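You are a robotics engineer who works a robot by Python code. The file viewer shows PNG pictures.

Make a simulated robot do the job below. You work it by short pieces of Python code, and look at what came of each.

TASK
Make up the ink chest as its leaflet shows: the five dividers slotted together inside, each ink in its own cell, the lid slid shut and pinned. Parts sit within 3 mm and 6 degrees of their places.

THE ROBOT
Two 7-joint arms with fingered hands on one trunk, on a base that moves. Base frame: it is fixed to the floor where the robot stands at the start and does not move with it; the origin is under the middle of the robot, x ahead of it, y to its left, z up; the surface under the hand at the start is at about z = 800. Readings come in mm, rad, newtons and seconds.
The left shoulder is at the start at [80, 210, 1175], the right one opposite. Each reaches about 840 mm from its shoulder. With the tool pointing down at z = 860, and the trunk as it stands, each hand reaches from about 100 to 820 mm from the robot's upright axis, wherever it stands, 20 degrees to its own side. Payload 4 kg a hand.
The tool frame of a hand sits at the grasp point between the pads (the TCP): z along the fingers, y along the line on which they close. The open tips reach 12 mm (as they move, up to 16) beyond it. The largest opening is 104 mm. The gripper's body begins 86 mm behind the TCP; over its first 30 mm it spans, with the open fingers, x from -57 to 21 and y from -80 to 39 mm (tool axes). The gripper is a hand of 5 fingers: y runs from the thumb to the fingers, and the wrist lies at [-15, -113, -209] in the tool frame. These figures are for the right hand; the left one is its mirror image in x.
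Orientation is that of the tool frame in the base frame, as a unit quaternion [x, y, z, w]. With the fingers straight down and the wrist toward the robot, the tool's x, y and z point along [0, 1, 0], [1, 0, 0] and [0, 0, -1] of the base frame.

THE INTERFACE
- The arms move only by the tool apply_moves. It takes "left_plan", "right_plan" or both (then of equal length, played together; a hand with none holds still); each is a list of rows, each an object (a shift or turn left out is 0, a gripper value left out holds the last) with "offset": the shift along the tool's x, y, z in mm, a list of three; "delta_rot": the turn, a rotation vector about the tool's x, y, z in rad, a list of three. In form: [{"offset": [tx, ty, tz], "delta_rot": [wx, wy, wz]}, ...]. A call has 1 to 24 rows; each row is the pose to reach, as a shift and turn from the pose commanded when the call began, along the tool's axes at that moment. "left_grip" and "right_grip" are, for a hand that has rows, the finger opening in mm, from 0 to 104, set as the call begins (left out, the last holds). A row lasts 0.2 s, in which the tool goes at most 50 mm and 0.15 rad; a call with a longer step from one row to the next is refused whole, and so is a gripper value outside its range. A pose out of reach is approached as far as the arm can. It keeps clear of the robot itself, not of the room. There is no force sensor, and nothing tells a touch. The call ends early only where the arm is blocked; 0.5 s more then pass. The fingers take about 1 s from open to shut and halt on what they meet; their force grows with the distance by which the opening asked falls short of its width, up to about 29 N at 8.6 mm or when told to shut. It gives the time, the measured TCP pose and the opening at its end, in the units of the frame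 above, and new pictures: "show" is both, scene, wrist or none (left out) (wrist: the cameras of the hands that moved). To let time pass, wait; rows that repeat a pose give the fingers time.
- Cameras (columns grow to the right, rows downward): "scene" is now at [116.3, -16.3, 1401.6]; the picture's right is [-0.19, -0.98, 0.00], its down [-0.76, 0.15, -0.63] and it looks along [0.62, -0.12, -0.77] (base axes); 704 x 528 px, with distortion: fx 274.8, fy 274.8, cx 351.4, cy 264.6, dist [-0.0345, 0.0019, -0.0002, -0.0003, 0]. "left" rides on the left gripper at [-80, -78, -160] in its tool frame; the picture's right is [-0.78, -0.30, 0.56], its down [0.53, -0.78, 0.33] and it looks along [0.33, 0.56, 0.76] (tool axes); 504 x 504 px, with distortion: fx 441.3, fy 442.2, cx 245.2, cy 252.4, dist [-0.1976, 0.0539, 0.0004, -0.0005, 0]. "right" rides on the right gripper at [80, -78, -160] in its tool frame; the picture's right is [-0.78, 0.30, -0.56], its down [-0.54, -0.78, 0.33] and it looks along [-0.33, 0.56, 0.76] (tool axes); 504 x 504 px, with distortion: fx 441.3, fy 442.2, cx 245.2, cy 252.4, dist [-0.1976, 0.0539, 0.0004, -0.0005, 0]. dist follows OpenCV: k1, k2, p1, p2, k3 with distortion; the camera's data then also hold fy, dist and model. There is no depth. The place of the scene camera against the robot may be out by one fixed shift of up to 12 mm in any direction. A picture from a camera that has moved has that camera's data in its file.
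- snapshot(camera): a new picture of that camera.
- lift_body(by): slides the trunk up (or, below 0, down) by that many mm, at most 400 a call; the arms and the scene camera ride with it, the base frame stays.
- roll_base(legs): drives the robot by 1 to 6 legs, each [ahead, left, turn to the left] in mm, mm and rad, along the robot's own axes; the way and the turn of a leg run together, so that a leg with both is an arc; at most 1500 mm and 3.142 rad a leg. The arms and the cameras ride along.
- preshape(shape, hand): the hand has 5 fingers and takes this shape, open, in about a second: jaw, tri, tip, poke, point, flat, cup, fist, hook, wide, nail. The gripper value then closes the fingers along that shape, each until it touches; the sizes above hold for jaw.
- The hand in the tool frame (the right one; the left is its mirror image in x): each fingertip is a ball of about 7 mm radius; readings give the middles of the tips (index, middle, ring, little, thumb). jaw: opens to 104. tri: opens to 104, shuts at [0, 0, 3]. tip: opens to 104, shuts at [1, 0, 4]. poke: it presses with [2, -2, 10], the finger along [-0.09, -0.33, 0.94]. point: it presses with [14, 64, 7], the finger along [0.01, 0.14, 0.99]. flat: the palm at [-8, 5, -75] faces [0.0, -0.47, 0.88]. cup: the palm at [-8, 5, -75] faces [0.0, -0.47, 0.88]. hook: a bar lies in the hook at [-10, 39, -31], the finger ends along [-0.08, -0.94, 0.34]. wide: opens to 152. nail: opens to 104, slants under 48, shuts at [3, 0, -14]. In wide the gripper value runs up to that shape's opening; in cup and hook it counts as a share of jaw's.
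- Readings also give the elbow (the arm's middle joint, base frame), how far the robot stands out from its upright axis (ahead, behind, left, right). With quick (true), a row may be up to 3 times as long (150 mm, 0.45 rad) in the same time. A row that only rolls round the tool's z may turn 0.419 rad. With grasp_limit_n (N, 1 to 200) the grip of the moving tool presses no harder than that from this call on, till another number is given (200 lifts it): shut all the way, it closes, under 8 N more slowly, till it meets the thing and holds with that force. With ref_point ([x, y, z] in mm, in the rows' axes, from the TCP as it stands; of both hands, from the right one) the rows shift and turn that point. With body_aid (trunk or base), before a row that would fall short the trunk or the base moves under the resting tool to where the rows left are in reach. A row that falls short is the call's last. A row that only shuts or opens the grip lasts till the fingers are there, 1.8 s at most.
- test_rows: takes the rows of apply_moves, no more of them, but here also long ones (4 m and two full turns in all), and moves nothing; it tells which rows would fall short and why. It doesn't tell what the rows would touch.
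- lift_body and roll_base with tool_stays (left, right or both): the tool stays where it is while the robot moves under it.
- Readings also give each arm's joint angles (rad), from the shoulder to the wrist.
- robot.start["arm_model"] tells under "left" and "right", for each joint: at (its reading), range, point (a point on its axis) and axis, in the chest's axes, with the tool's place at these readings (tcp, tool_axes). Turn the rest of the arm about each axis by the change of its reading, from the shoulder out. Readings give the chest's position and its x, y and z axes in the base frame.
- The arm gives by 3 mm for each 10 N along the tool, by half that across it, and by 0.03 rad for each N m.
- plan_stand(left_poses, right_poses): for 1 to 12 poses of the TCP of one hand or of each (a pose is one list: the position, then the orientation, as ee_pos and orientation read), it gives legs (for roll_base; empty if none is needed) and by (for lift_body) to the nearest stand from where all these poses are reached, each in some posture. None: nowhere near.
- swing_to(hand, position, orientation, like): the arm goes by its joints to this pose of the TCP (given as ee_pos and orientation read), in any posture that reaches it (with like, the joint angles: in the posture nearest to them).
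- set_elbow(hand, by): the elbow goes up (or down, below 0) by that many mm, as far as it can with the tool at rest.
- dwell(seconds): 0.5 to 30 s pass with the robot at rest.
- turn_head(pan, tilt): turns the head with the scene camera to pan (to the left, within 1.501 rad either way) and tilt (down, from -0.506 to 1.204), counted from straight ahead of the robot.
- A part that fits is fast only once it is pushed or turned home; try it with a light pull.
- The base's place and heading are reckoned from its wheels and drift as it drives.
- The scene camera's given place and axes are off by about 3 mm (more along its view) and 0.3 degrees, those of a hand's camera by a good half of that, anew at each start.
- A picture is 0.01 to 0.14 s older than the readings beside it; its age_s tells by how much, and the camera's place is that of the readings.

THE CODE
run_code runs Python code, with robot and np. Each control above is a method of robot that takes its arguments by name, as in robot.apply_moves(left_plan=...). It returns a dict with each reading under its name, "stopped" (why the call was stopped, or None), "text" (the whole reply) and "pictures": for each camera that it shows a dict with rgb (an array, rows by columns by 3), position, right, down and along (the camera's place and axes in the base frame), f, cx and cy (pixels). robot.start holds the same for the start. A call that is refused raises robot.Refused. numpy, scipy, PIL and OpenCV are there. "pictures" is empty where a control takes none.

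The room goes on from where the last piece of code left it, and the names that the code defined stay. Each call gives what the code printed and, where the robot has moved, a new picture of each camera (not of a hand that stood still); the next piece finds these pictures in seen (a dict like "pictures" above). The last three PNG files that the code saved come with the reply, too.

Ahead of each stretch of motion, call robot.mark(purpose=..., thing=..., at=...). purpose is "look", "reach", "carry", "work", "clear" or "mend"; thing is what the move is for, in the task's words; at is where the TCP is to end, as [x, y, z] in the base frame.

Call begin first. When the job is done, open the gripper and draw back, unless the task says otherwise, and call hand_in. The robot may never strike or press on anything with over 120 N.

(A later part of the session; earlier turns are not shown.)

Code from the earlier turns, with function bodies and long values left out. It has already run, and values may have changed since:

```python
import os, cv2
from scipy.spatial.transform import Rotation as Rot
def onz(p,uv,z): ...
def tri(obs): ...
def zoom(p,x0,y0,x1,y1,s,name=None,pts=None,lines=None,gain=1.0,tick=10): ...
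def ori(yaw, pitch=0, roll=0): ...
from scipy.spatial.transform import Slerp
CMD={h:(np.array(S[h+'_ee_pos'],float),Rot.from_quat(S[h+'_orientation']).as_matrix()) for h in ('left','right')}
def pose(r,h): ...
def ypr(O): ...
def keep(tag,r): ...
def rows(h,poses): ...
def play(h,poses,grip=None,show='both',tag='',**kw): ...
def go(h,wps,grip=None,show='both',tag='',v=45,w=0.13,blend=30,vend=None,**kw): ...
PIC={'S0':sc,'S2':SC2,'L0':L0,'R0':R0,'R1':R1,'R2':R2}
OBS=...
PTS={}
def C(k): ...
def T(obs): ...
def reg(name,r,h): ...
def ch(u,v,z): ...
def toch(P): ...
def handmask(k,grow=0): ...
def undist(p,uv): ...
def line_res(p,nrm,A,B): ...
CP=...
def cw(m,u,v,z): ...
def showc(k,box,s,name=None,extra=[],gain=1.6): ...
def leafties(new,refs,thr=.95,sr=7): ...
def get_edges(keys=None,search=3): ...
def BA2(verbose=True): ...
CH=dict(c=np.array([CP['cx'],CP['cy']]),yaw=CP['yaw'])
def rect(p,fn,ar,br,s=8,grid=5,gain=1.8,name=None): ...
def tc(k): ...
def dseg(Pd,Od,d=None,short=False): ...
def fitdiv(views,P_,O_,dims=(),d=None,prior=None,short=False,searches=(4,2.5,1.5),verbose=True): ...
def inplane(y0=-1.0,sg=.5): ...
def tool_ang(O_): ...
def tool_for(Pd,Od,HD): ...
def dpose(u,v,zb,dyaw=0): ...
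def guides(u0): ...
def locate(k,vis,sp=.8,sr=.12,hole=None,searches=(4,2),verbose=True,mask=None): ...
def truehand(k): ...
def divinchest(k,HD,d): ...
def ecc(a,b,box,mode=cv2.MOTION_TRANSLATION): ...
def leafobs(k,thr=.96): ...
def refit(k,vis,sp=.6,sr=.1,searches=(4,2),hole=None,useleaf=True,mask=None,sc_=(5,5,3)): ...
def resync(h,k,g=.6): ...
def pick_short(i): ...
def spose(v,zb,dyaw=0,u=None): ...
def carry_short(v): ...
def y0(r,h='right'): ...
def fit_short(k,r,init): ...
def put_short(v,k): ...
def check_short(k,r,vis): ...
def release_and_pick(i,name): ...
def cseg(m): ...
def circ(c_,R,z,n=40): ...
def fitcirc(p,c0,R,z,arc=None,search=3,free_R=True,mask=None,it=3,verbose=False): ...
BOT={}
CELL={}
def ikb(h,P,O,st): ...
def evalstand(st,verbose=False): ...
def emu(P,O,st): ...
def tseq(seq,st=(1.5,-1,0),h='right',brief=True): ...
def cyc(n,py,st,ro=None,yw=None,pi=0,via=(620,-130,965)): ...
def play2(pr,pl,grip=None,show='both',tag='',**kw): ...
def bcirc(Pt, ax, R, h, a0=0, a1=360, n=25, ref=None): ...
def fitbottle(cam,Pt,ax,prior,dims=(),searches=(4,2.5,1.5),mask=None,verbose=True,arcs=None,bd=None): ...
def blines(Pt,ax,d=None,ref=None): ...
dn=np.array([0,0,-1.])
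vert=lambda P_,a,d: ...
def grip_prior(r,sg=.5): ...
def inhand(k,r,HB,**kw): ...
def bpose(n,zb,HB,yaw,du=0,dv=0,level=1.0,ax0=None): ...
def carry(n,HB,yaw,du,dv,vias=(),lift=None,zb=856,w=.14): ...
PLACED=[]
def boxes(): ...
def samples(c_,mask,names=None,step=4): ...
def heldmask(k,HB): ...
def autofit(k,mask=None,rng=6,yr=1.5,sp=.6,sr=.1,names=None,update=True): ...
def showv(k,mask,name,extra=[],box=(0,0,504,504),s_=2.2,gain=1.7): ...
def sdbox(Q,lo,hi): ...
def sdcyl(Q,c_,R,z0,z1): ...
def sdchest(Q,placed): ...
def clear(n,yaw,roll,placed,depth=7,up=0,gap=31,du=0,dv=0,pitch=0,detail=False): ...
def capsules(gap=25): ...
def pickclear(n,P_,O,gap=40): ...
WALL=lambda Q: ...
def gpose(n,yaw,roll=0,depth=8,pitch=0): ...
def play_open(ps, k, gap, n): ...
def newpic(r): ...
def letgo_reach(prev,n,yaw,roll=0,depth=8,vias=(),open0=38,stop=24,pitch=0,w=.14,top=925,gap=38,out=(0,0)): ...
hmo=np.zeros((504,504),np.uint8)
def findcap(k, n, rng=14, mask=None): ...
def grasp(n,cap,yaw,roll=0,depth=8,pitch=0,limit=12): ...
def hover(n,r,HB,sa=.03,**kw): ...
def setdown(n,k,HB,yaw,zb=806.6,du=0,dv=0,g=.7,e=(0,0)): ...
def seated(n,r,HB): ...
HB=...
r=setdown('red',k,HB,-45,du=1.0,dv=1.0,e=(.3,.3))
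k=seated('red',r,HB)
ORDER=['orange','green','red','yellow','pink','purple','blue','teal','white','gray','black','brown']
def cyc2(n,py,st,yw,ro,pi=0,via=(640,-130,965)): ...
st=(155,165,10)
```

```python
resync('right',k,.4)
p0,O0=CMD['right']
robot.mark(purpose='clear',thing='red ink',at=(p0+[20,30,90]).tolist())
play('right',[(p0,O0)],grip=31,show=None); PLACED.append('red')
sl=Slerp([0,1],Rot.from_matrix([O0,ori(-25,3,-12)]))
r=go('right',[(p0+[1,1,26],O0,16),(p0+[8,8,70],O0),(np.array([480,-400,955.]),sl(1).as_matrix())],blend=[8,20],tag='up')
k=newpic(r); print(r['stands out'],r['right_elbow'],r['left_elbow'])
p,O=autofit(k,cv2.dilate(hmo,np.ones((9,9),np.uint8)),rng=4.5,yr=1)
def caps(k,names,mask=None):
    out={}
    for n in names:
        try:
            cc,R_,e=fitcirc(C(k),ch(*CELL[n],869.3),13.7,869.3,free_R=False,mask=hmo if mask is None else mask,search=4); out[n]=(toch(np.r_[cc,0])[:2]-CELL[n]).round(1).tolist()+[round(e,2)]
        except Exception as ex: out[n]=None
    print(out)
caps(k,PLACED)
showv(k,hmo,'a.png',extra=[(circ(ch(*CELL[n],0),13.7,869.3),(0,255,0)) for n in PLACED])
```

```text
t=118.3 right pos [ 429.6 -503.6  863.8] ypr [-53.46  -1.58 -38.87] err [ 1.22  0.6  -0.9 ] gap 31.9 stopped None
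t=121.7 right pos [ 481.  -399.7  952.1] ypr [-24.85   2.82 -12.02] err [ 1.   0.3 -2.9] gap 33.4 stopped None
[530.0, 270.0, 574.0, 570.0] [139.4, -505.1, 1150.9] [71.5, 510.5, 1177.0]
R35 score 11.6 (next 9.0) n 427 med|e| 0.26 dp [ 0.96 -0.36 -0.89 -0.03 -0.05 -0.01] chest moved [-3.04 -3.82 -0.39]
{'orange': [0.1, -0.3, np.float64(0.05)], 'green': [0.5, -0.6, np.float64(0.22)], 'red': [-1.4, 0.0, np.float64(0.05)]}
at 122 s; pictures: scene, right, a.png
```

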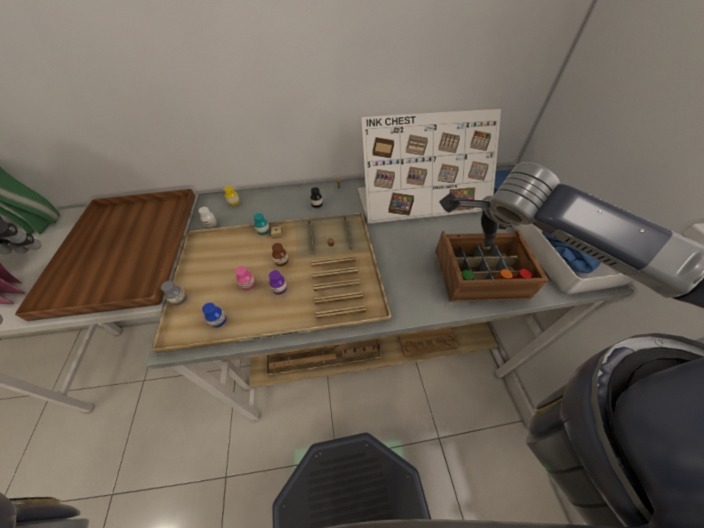

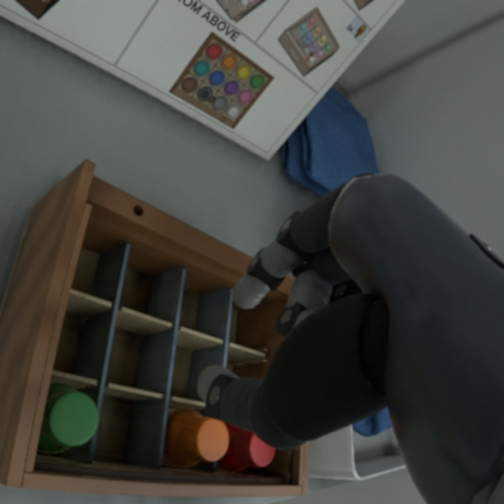

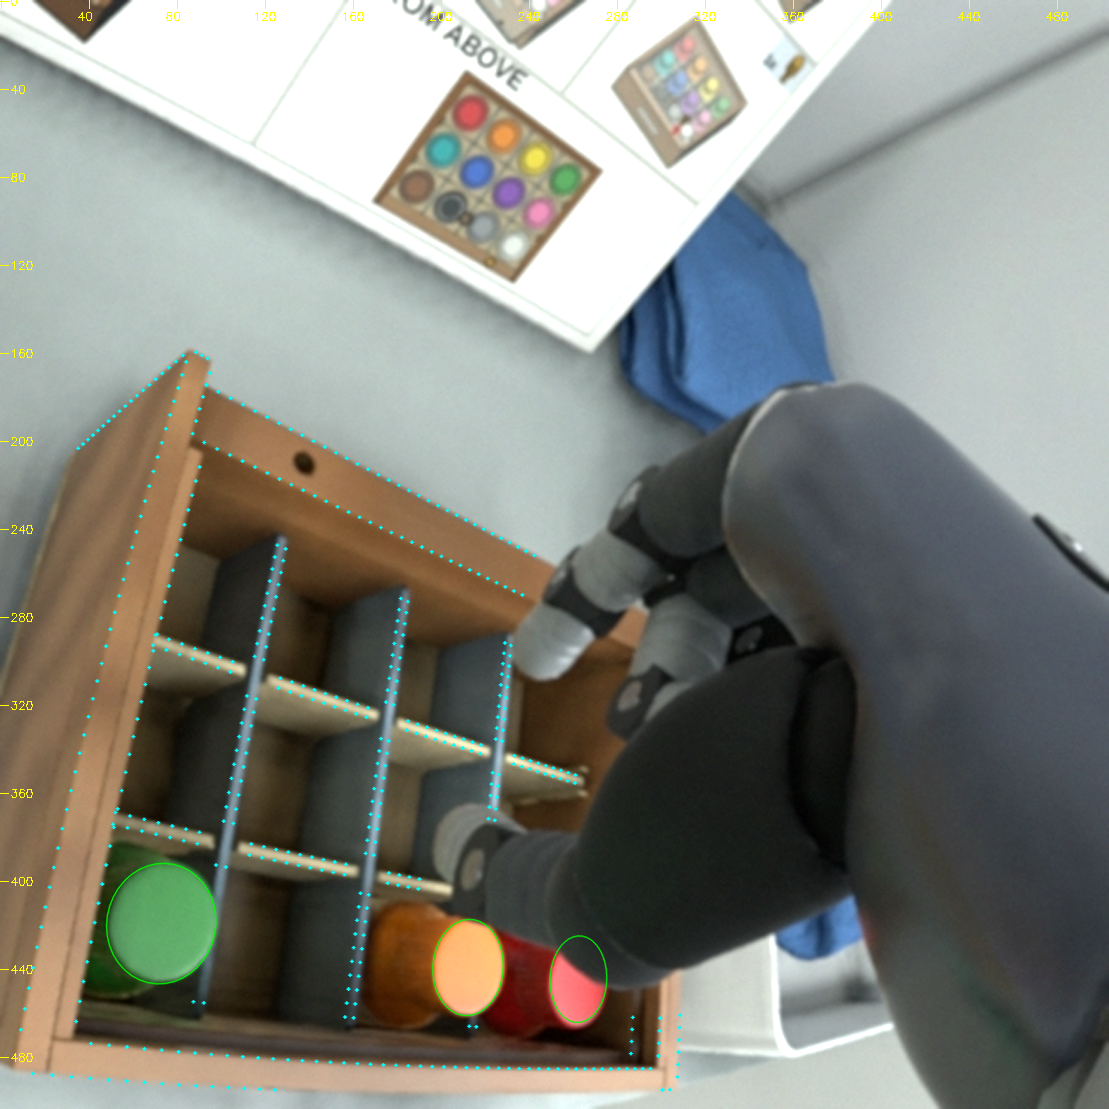

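```python
robot.mark(purpose='reach',thing='yellow ink',at=BOT['yellow'].tolist())
r=keep('drive',robot.roll_base(legs=[[167.0,152.0,float(np.radians(10))]]))
print(r['stopped'],r['robot x, y, heading'],r['right_ee_pos'],r['chest position'],r['stands out'])
CMD['right']=pose(r,'right'); CMD['left']=pose(r,'left')
robot.mark(purpose='look',thing='ink chest',at=r['right_ee_pos'])
r=keep('head',robot.turn_head(pan=-0.62,tilt=0.88))
PIC['SB']=r['pictures']['scene']; print(r['right_ee_pos'],r['right_orientation'])
rr=robot.snapshot(camera='right'); r['pictures']['right']=rr['pictures']['right']; reg('RB',r,'right')
ls=[circ(b,13.7,b[2]) for n,b in BOT.items() if n not in PLACED]+[list(v_) for n,v_ in cseg(CP).items() if n in('Lout','Rout','Bout','Fout')]
zoom(C('SB'),0,100,704,400,1.8,'a.png',lines=ls,tick=40,gain=1.2)
zoom(C('RB'),0,0,504,504,2,'b.png',lines=ls,pts=[PTS[n] for n in PTS],tick=40,gain=1.2)
```

```text
None [156.0, 172.0, 0.177] [698.7, -139.1, 953.7] [157.9, 168.2, 1169.5] [530.0, 270.0, 574.0, 570.0]
[698.9, -139.4, 953.7] [0.788, 0.606, -0.068, 0.083]
at 125 s; pictures: scene, right, left, a.png, b.png
```

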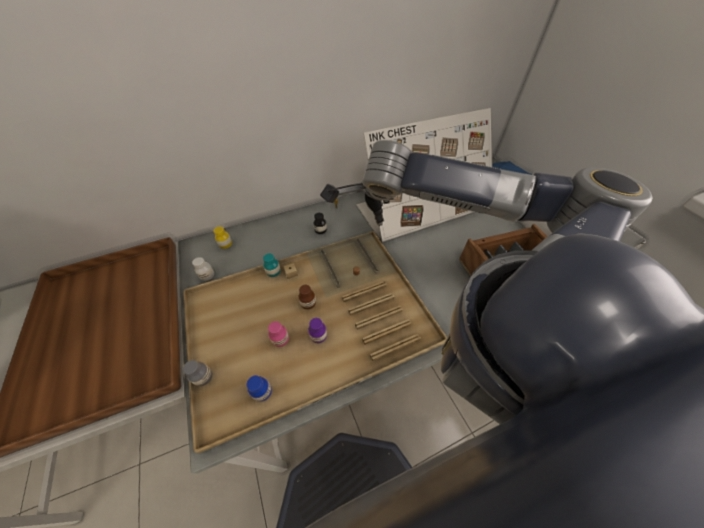

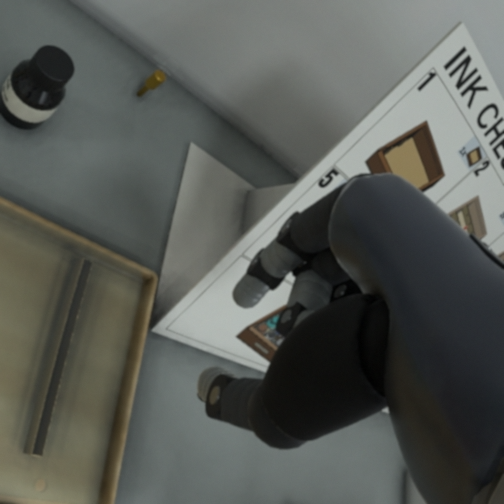

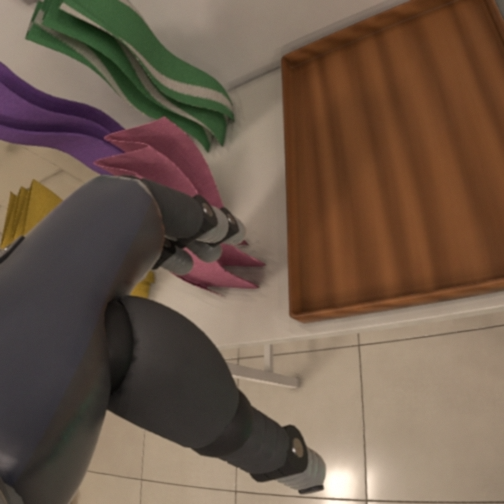

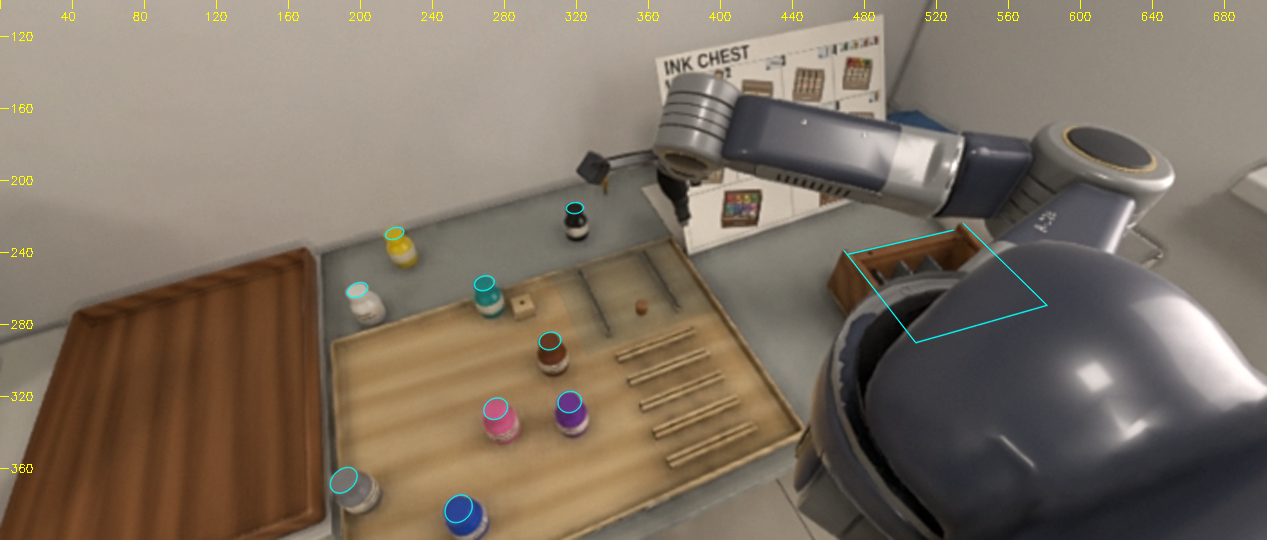

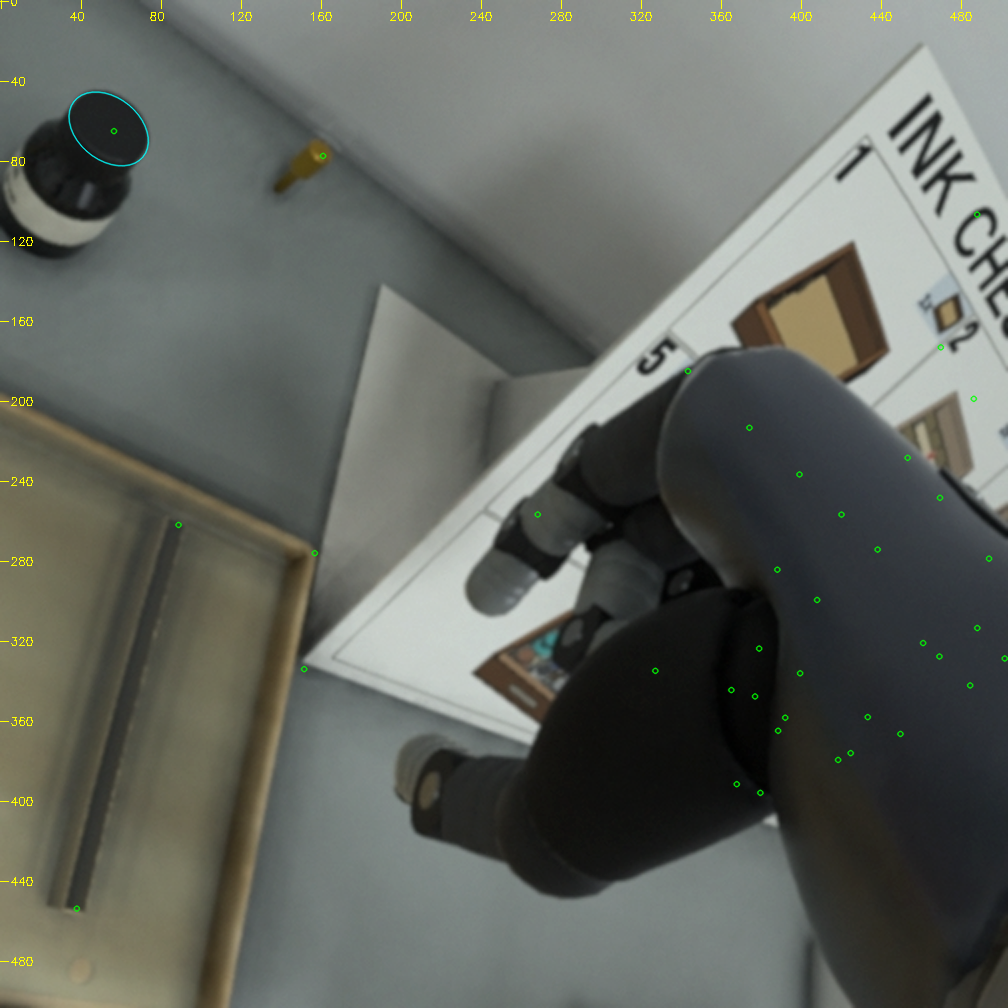

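```python
print(tri([(C('RB'),(54,63.5)),(C('R0'),OBS['blackcap']['R0']),(C('R1'),OBS['blackcap']['R1']),(C('L0'),OBS['blackcap']['L0'])]))
r=letgo_reach(None,'yellow',38,-12,7,pitch=3,top=935)
if r:
    k=newpic(r); cap=findcap(k,'yellow')
    o=fitbottle(C(k),cap[0],dn,lambda P_,a,d:[a[0]/.0005,a[1]/.0005],mask=hmo); print(o[0])
    print(r['right_joint angles'],r['chest position'])
```

```text
(array([861.65, -42.89, 859.68]), [1.14, 0.36, 0.29, 0.75])
clearance at pick 33.0
t=129.0 right pos [922.1 232.9 883.2] ypr [ 38.16   2.96 -11.85] err [ 0.12 -1.34 -1.04] gap 38.4 stopped None
yellow cap at [925.82 235.83] moved [3.5  2.11] score 2.93 res 0.34
None -0.39/0.56(28) h1 0.05/0.08(10) h2 0.01/0.05(10) sd [0.34 0.12 0.51 0.03 0.03]
[926.53 235.97 862.52]
[0.042, 1.381, -1.405, 0.449, 1.178, -0.757, -0.072] [158.8, 169.8, 1172.0]
at 129 s; pictures: scene, right, b.png
```

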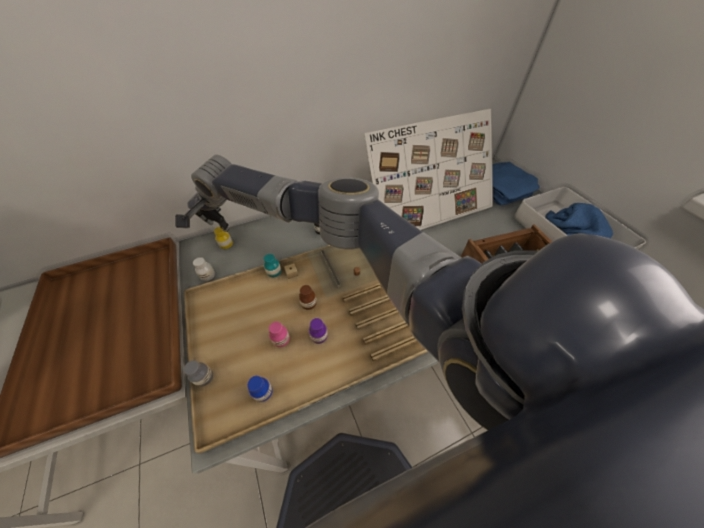

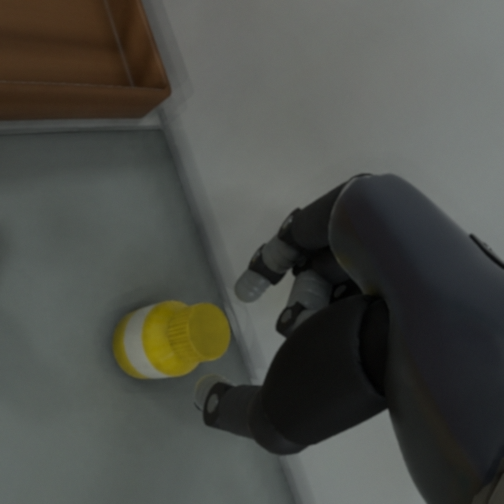

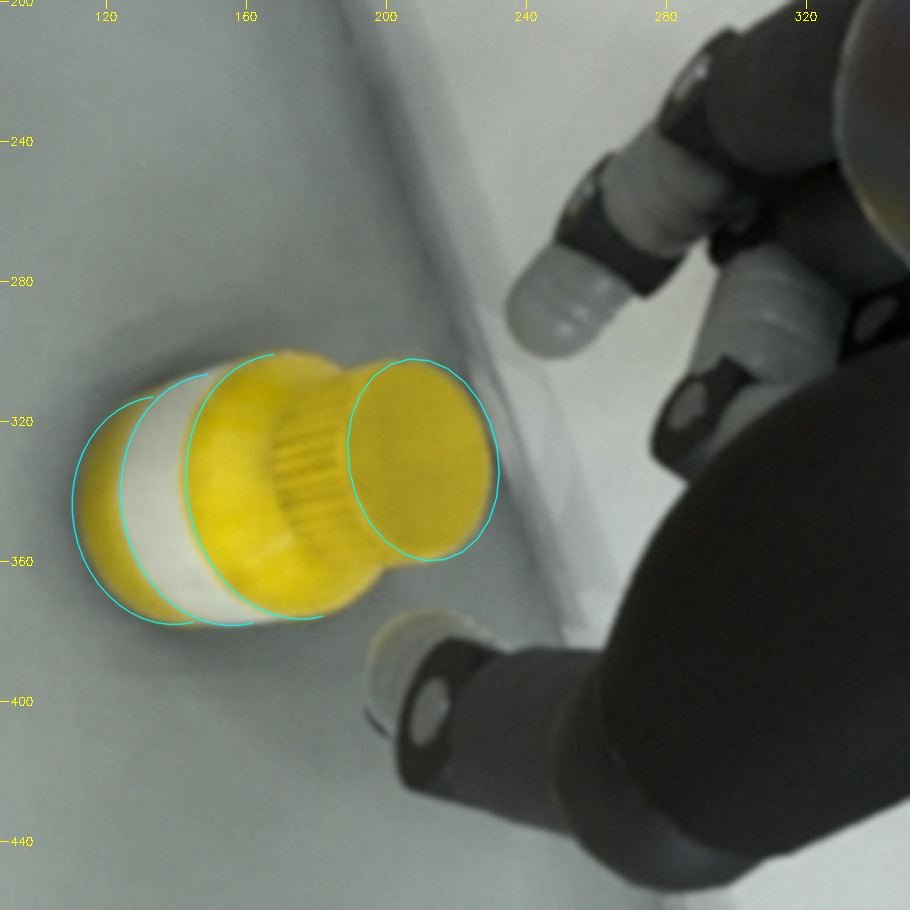

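```python
import inspect
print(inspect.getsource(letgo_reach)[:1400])
BOT['white'][2]=862.3; BOT['black']=np.array([861.0,-42.7,862.3])
r,k,HB=grasp('yellow',(np.array([926.5,236.0,862.3]),),38,-12,7,pitch=3)
```

```text
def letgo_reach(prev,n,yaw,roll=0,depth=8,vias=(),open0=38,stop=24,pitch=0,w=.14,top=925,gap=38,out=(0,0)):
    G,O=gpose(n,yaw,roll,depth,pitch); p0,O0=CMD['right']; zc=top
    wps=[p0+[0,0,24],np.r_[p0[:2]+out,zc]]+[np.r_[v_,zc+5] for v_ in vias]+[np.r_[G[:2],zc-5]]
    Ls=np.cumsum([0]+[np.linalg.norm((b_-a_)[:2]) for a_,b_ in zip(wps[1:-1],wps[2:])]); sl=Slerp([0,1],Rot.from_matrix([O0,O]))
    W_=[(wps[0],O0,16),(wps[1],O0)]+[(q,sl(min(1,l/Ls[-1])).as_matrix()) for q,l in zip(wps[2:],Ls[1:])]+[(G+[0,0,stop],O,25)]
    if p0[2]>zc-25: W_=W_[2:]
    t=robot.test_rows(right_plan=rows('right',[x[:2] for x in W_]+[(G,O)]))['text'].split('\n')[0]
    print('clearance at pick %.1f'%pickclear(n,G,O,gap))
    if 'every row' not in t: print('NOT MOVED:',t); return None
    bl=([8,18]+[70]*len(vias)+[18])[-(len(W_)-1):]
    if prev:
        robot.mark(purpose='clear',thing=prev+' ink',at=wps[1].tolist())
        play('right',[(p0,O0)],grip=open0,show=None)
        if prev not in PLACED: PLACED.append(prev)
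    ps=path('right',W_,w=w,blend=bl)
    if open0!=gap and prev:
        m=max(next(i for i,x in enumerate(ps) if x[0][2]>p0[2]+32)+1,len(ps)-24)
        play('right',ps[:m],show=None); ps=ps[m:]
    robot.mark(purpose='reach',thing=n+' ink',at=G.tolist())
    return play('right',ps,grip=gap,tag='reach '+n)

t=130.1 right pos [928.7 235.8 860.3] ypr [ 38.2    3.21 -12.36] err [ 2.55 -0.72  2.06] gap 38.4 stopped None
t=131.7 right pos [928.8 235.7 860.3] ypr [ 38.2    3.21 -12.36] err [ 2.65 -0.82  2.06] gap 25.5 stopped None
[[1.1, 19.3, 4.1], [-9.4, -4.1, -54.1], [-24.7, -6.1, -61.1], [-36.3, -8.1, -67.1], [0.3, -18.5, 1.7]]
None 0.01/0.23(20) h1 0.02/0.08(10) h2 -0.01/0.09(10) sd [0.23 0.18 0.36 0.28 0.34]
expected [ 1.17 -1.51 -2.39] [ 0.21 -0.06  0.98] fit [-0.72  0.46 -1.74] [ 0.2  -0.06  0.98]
at 132 s; pictures: scene, right, b.png
```

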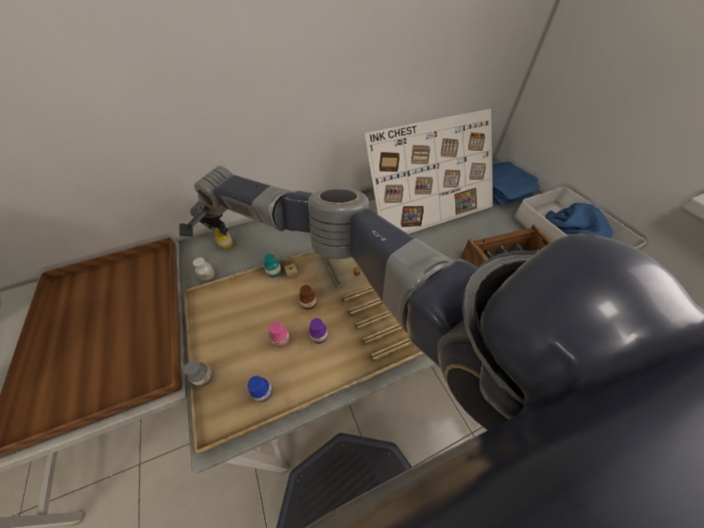

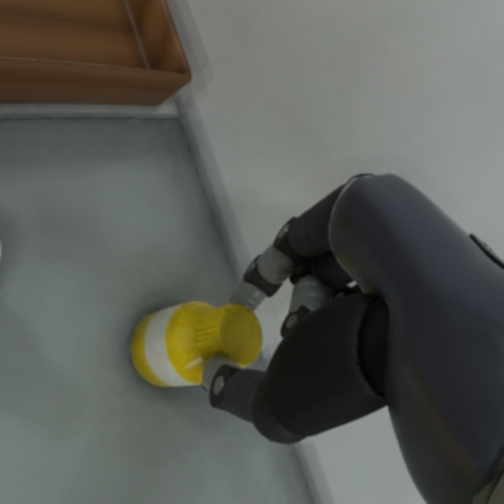

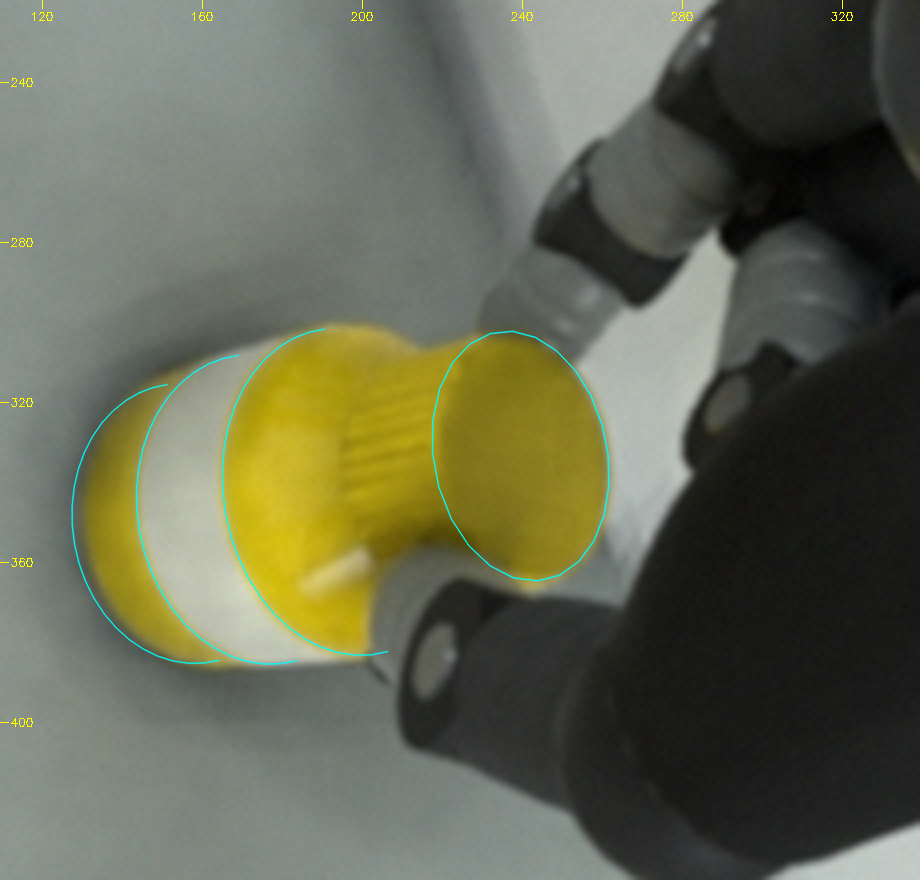

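```python
for yaw in (-70,-60,-50): print(yaw,[ (g,np.round(clear('yellow',yaw,-12,PLACED,depth=4.7,gap=g,pitch=3),1)) for g in (26,31,35)])
r=carry('yellow',HB,-60,4,0,vias=[(640,-130)],lift=(-20,-8))
if r: k,HB=hover('yellow',r,HB)
```

```text
-70 [(26, np.float64(0.2)), (31, np.float64(-1.2)), (35, np.float64(-2.4))]
-60 [(26, np.float64(2.1)), (31, np.float64(1.0)), (35, np.float64(0.1))]
-50 [(26, np.float64(-1.9)), (31, np.float64(-3.4)), (35, np.float64(-4.6))]
t=138.9 right pos [ 439.6 -409.8  917.3] ypr [-69.     3.73 -11.44] err [-1.    2.53  0.67] gap 24.0 stopped None
None -0.32/0.23(25) h1 0.32/0.15(10) h2 -0.17/0.08(10) sd [0.23 0.2  0.41 0.29 0.33]
in hand [-1.08  1.05 -2.08] [ 0.23 -0.07  0.97] turned 1.8
R38 score 12.1 (next 9.8) n 437 med|e| 0.45 dp [-0.13  0.05  0.12  0.04 -0.04  0.06] chest moved [ 1.21  0.8  -0.01]
bottom off cell [3.47 1.97] z 856.9 top off [1.75 0.74]
at 139 s; pictures: scene, right, a.png, b.png
```

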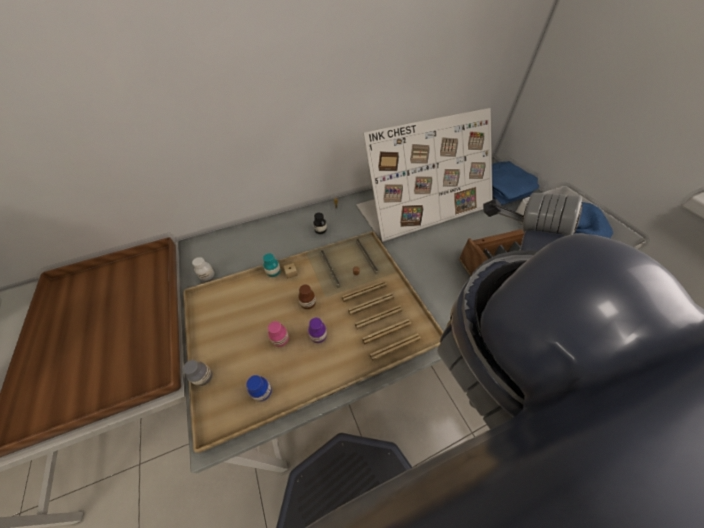

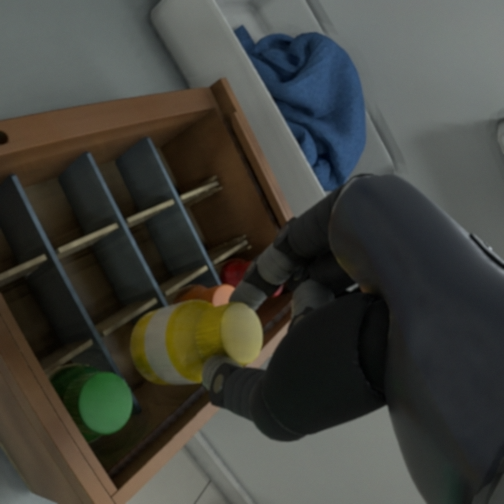

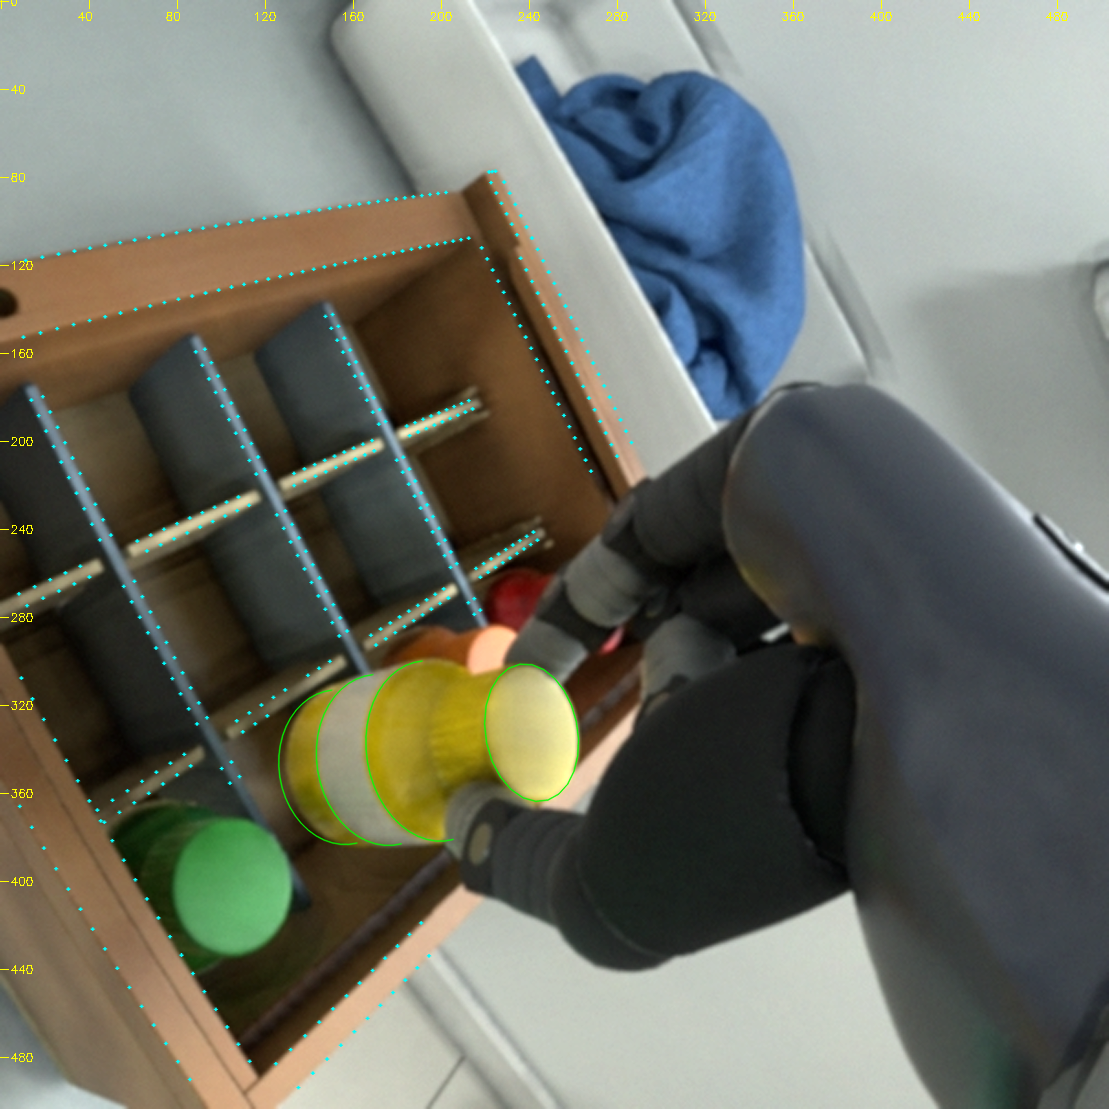

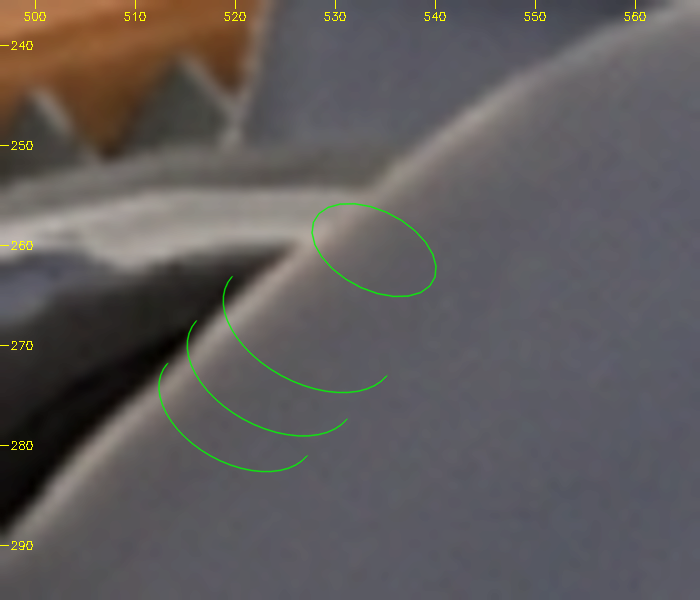

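```python
r=setdown('yellow',k,HB,-60,e=(0.5,0))
k=seated('yellow',r,HB)
```

```text
t=140.5 right pos [ 438.9 -410.5  868.5] ypr [-69.11   4.05 -13.01] err [ 1.04 -0.2   1.74] gap 24.0 stopped None
R39 score 11.1 (next 8.9) n 412 med|e| 0.41 dp [-1.04  0.38  0.88  0.08  0.07  0.07] chest moved [ 1.37 -2.1   0.13]
cap top off cell [-0.4   1.72] z 869.9 in hand [-1.12  1.07 -2.36]
at 141 s; pictures: scene, right, a.png
```

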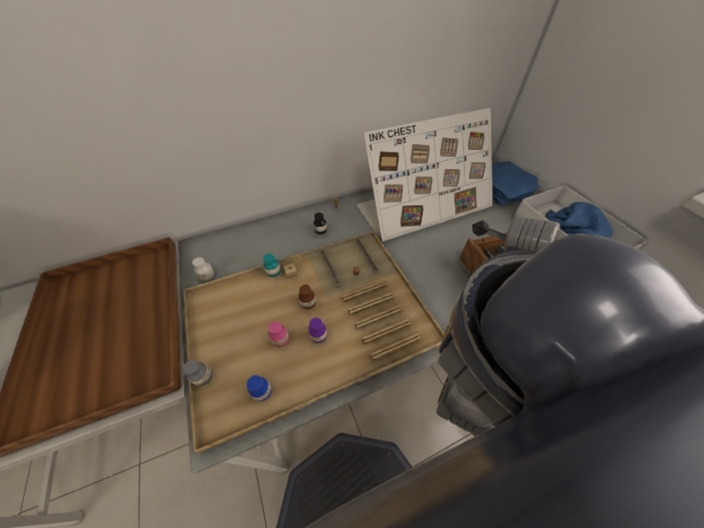

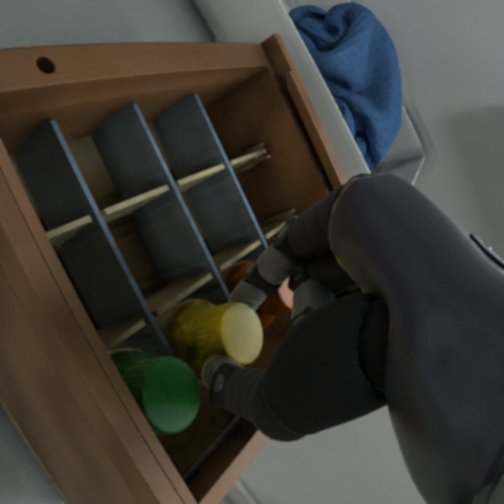

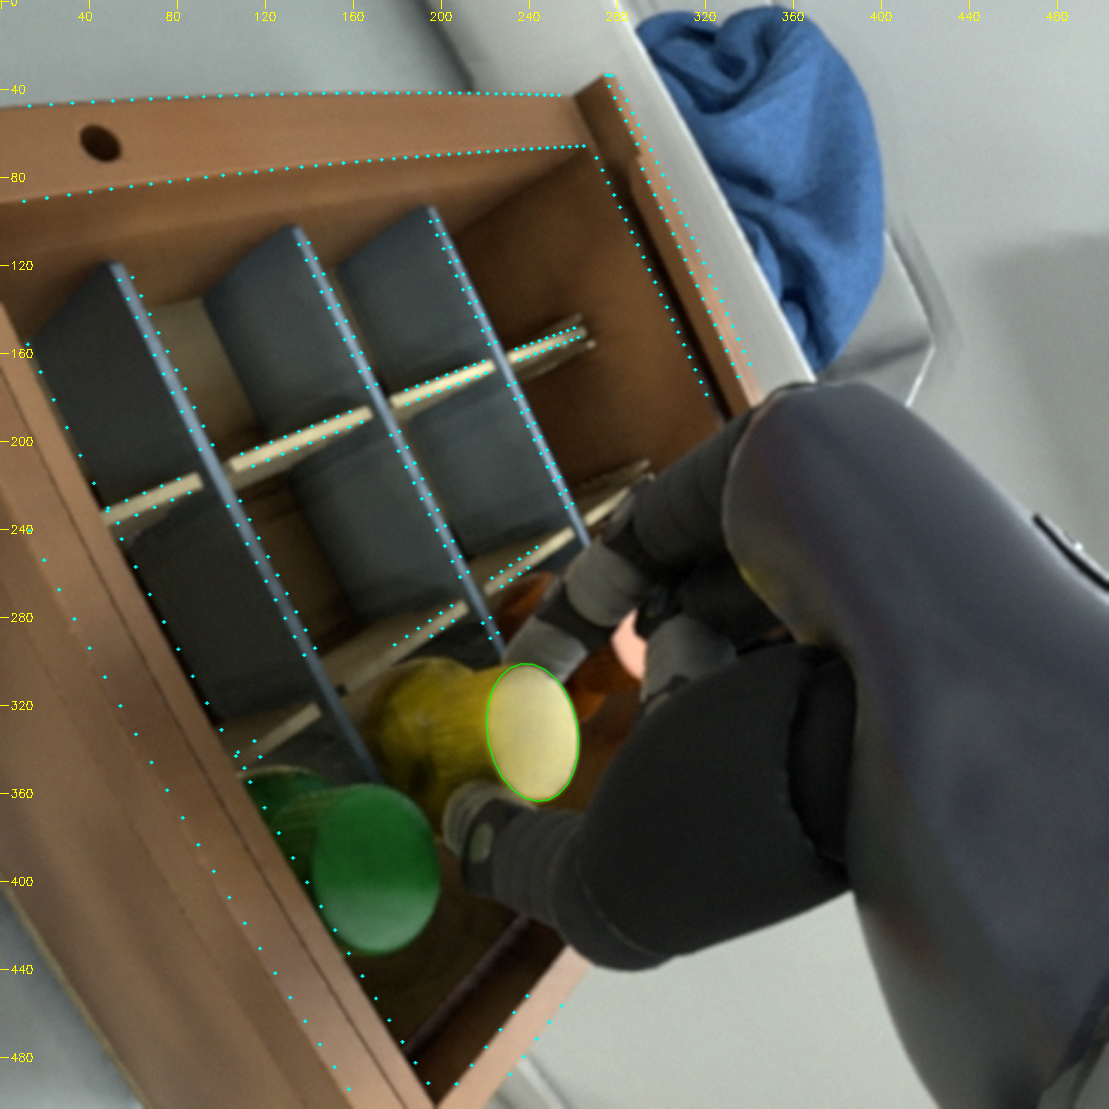

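```python
def checkbots(k,names):
    cs=C('S'+k[1:]); L=[]
    for n in names: L+= [(l,(0,255,0)) for l in blines(BOT[n],dn,ref=cs['position'])]
    zoom(cs,170,190,390,420,5,'a.png',lines=L,gain=1.3)
rem=[n for n in BOT if n not in PLACED and n!='yellow']
checkbots(k,rem)
def seqtest(n,pyaw,yaw,roll,depth=7,pitch=0,via=(630,-130),via0=None):
    p0,O0=CMD['right']; G,O=gpose(n,pyaw,roll,depth,pitch)
    Ob=ori(CH['yaw']+yaw,pitch,roll); B=ch(*CELL[n],869.3-depth)-Ob@[0,0,3]
    s0=Slerp([0,1],Rot.from_matrix([O0,O])); s1=Slerp([0,1],Rot.from_matrix([O,Ob]))
    v0=via if via0 is None else via0
    W_=[(p0*[1,1,0]+[0,0,925],O0),(np.r_[v0,930],s0(.5).as_matrix()),(G*[1,1,0]+[0,0,920],O),(G,O),(G*[1,1,0]+[0,0,955],O),(np.r_[via,965],s1(.5).as_matrix()),(B+[0,0,100],Ob),(B,Ob)]
    t=robot.test_rows(right_plan=rows('right',W_))['text'].split('\n')[0]
    return round(pickclear(n,G,O,38),1),t[:150]
pl=PLACED+['yellow']
for yaw in (-40,-30,-20,-10,0,10,20,25,30,40):
    print(yaw,[(ro,round(clear('pink',yaw,ro,pl,depth=6,gap=31),1)) for ro in (-20,-12,0,12,20,28)])
for yaw,ro in ((25,12),(25,20),(10,12),(-20,0)):
    for py in (40,20): print(yaw,ro,py,seqtest('pink',py,yaw,ro))
```

```text
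-40 [(-20, np.float64(-12.2)), (-12, np.float64(-10.4)), (0, np.float64(-8.8)), (12, np.float64(-5.2)), (20, np.float64(-3.0)), (28, np.float64(-1.3))]
-30 [(-20, np.float64(-10.8)), (-12, np.float64(-8.2)), (0, np.float64(-4.2)), (12, np.float64(-0.1)), (20, np.float64(0.6)), (28, np.float64(-0.9))]
-20 [(-20, np.float64(-6.6)), (-12, np.float64(-3.6)), (0, np.float64(0.7)), (12, np.float64(-0.7)), (20, np.float64(-1.7)), (28, np.float64(-2.9))]
-10 [(-20, np.float64(-2.7)), (-12, np.float64(-0.9)), (0, np.float64(-1.6)), (12, np.float64(-2.3)), (20, np.float64(-2.8)), (28, np.float64(-3.4))]
0 [(-20, np.float64(-2.5)), (-12, np.float64(-2.4)), (0, np.float64(-2.4)), (12, np.float64(-2.4)), (20, np.float64(-2.5)), (28, np.float64(-2.5))]
10 [(-20, np.float64(-2.8)), (-12, np.float64(-2.3)), (0, np.float64(-1.6)), (12, np.float64(-0.9)), (20, np.float64(-0.5)), (28, np.float64(-0.1))]
20 [(-20, np.float64(-6.8)), (-12, np.float64(-3.9)), (0, np.float64(0.7)), (12, np.float64(2.0)), (20, np.float64(2.8)), (28, np.float64(3.6))]
25 [(-20, np.float64(-9.0)), (-12, np.float64(-6.3)), (0, np.float64(-1.9)), (12, np.float64(2.5)), (20, np.float64(4.8)), (28, np.float64(5.6))]
30 [(-20, np.float64(-9.5)), (-12, np.float64(-8.4)), (0, np.float64(-4.4)), (12, np.float64(-0.3)), (20, np.float64(2.4)), (28, np.float64(3.7))]
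40 [(-20, np.float64(-12.2)), (-12, np.float64(-11.3)), (0, np.float64(-8.2)), (12, np.float64(-5.5)), (20, np.float64(-3.2)), (28, np.float64(-1.1))]
25 12 40 (33.3, 'every row is in reach')
25 12 20 (42.6, 'every row is in reach')
25 20 40 (30.8, 'every row is in reach')
25 20 20 (37.1, 'every row is in reach')
10 12 40 (33.3, 'every row is in reach')
10 12 20 (42.6, 'every row is in reach')
-20 0 40 (36.2, 'every row is in reach')
-20 0 20 (46.3, 'every row is in reach')
at 141 s; pictures: scene, a.png
```

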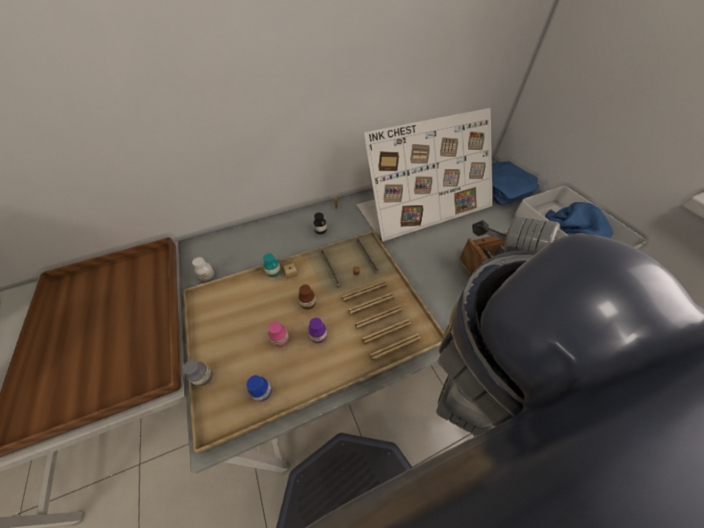

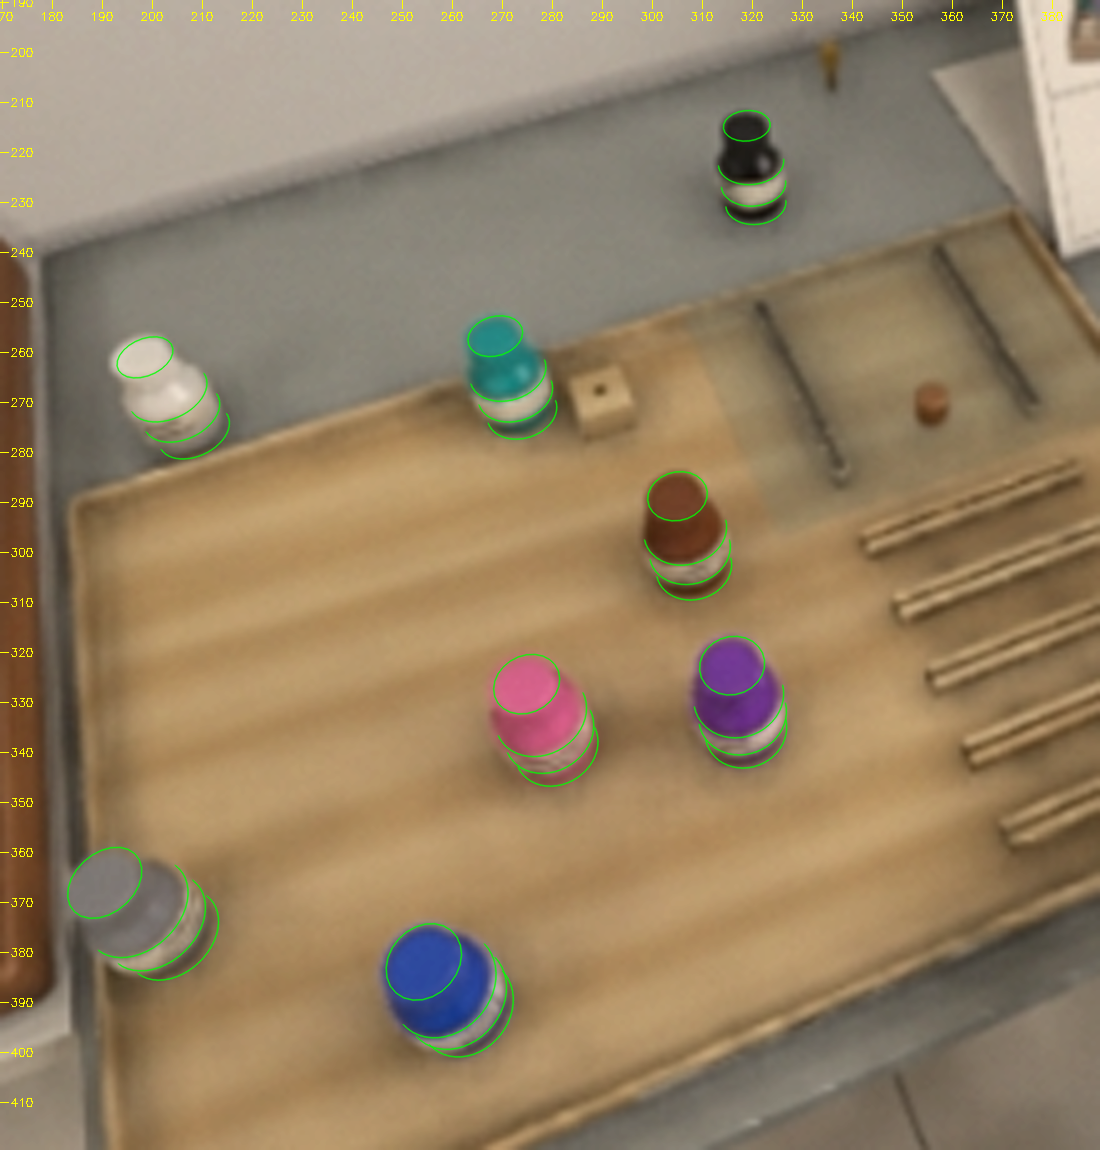

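```python
r=letgo_reach('yellow','pink',25,18,7,vias=[(620,-130)],open0=31)
if r:
    k=newpic(r); cap=findcap(k,'pink')
```

```text
clearance at pick 37.5
t=141.5 right pos [ 438.5 -410.6  868.3] ypr [-69.21   4.17 -13.03] err [ 0.64 -0.3   1.54] gap 28.3 stopped None
t=142.7 right pos [ 445.8 -399.   925.7] ypr [-67.67   3.43 -12.97] err [1.98 2.13 1.23] gap 30.2 stopped None
t=147.1 right pos [565.5 168.9 886.1] ypr [24.53  0.11 17.72] err [ 2.01 -0.09 -1.05] gap 36.7 stopped None
pink cap at [564.09 170.46] moved [1.17 0.72] score 2.82 res 0.10
at 147 s; pictures: scene, right, b.png
```

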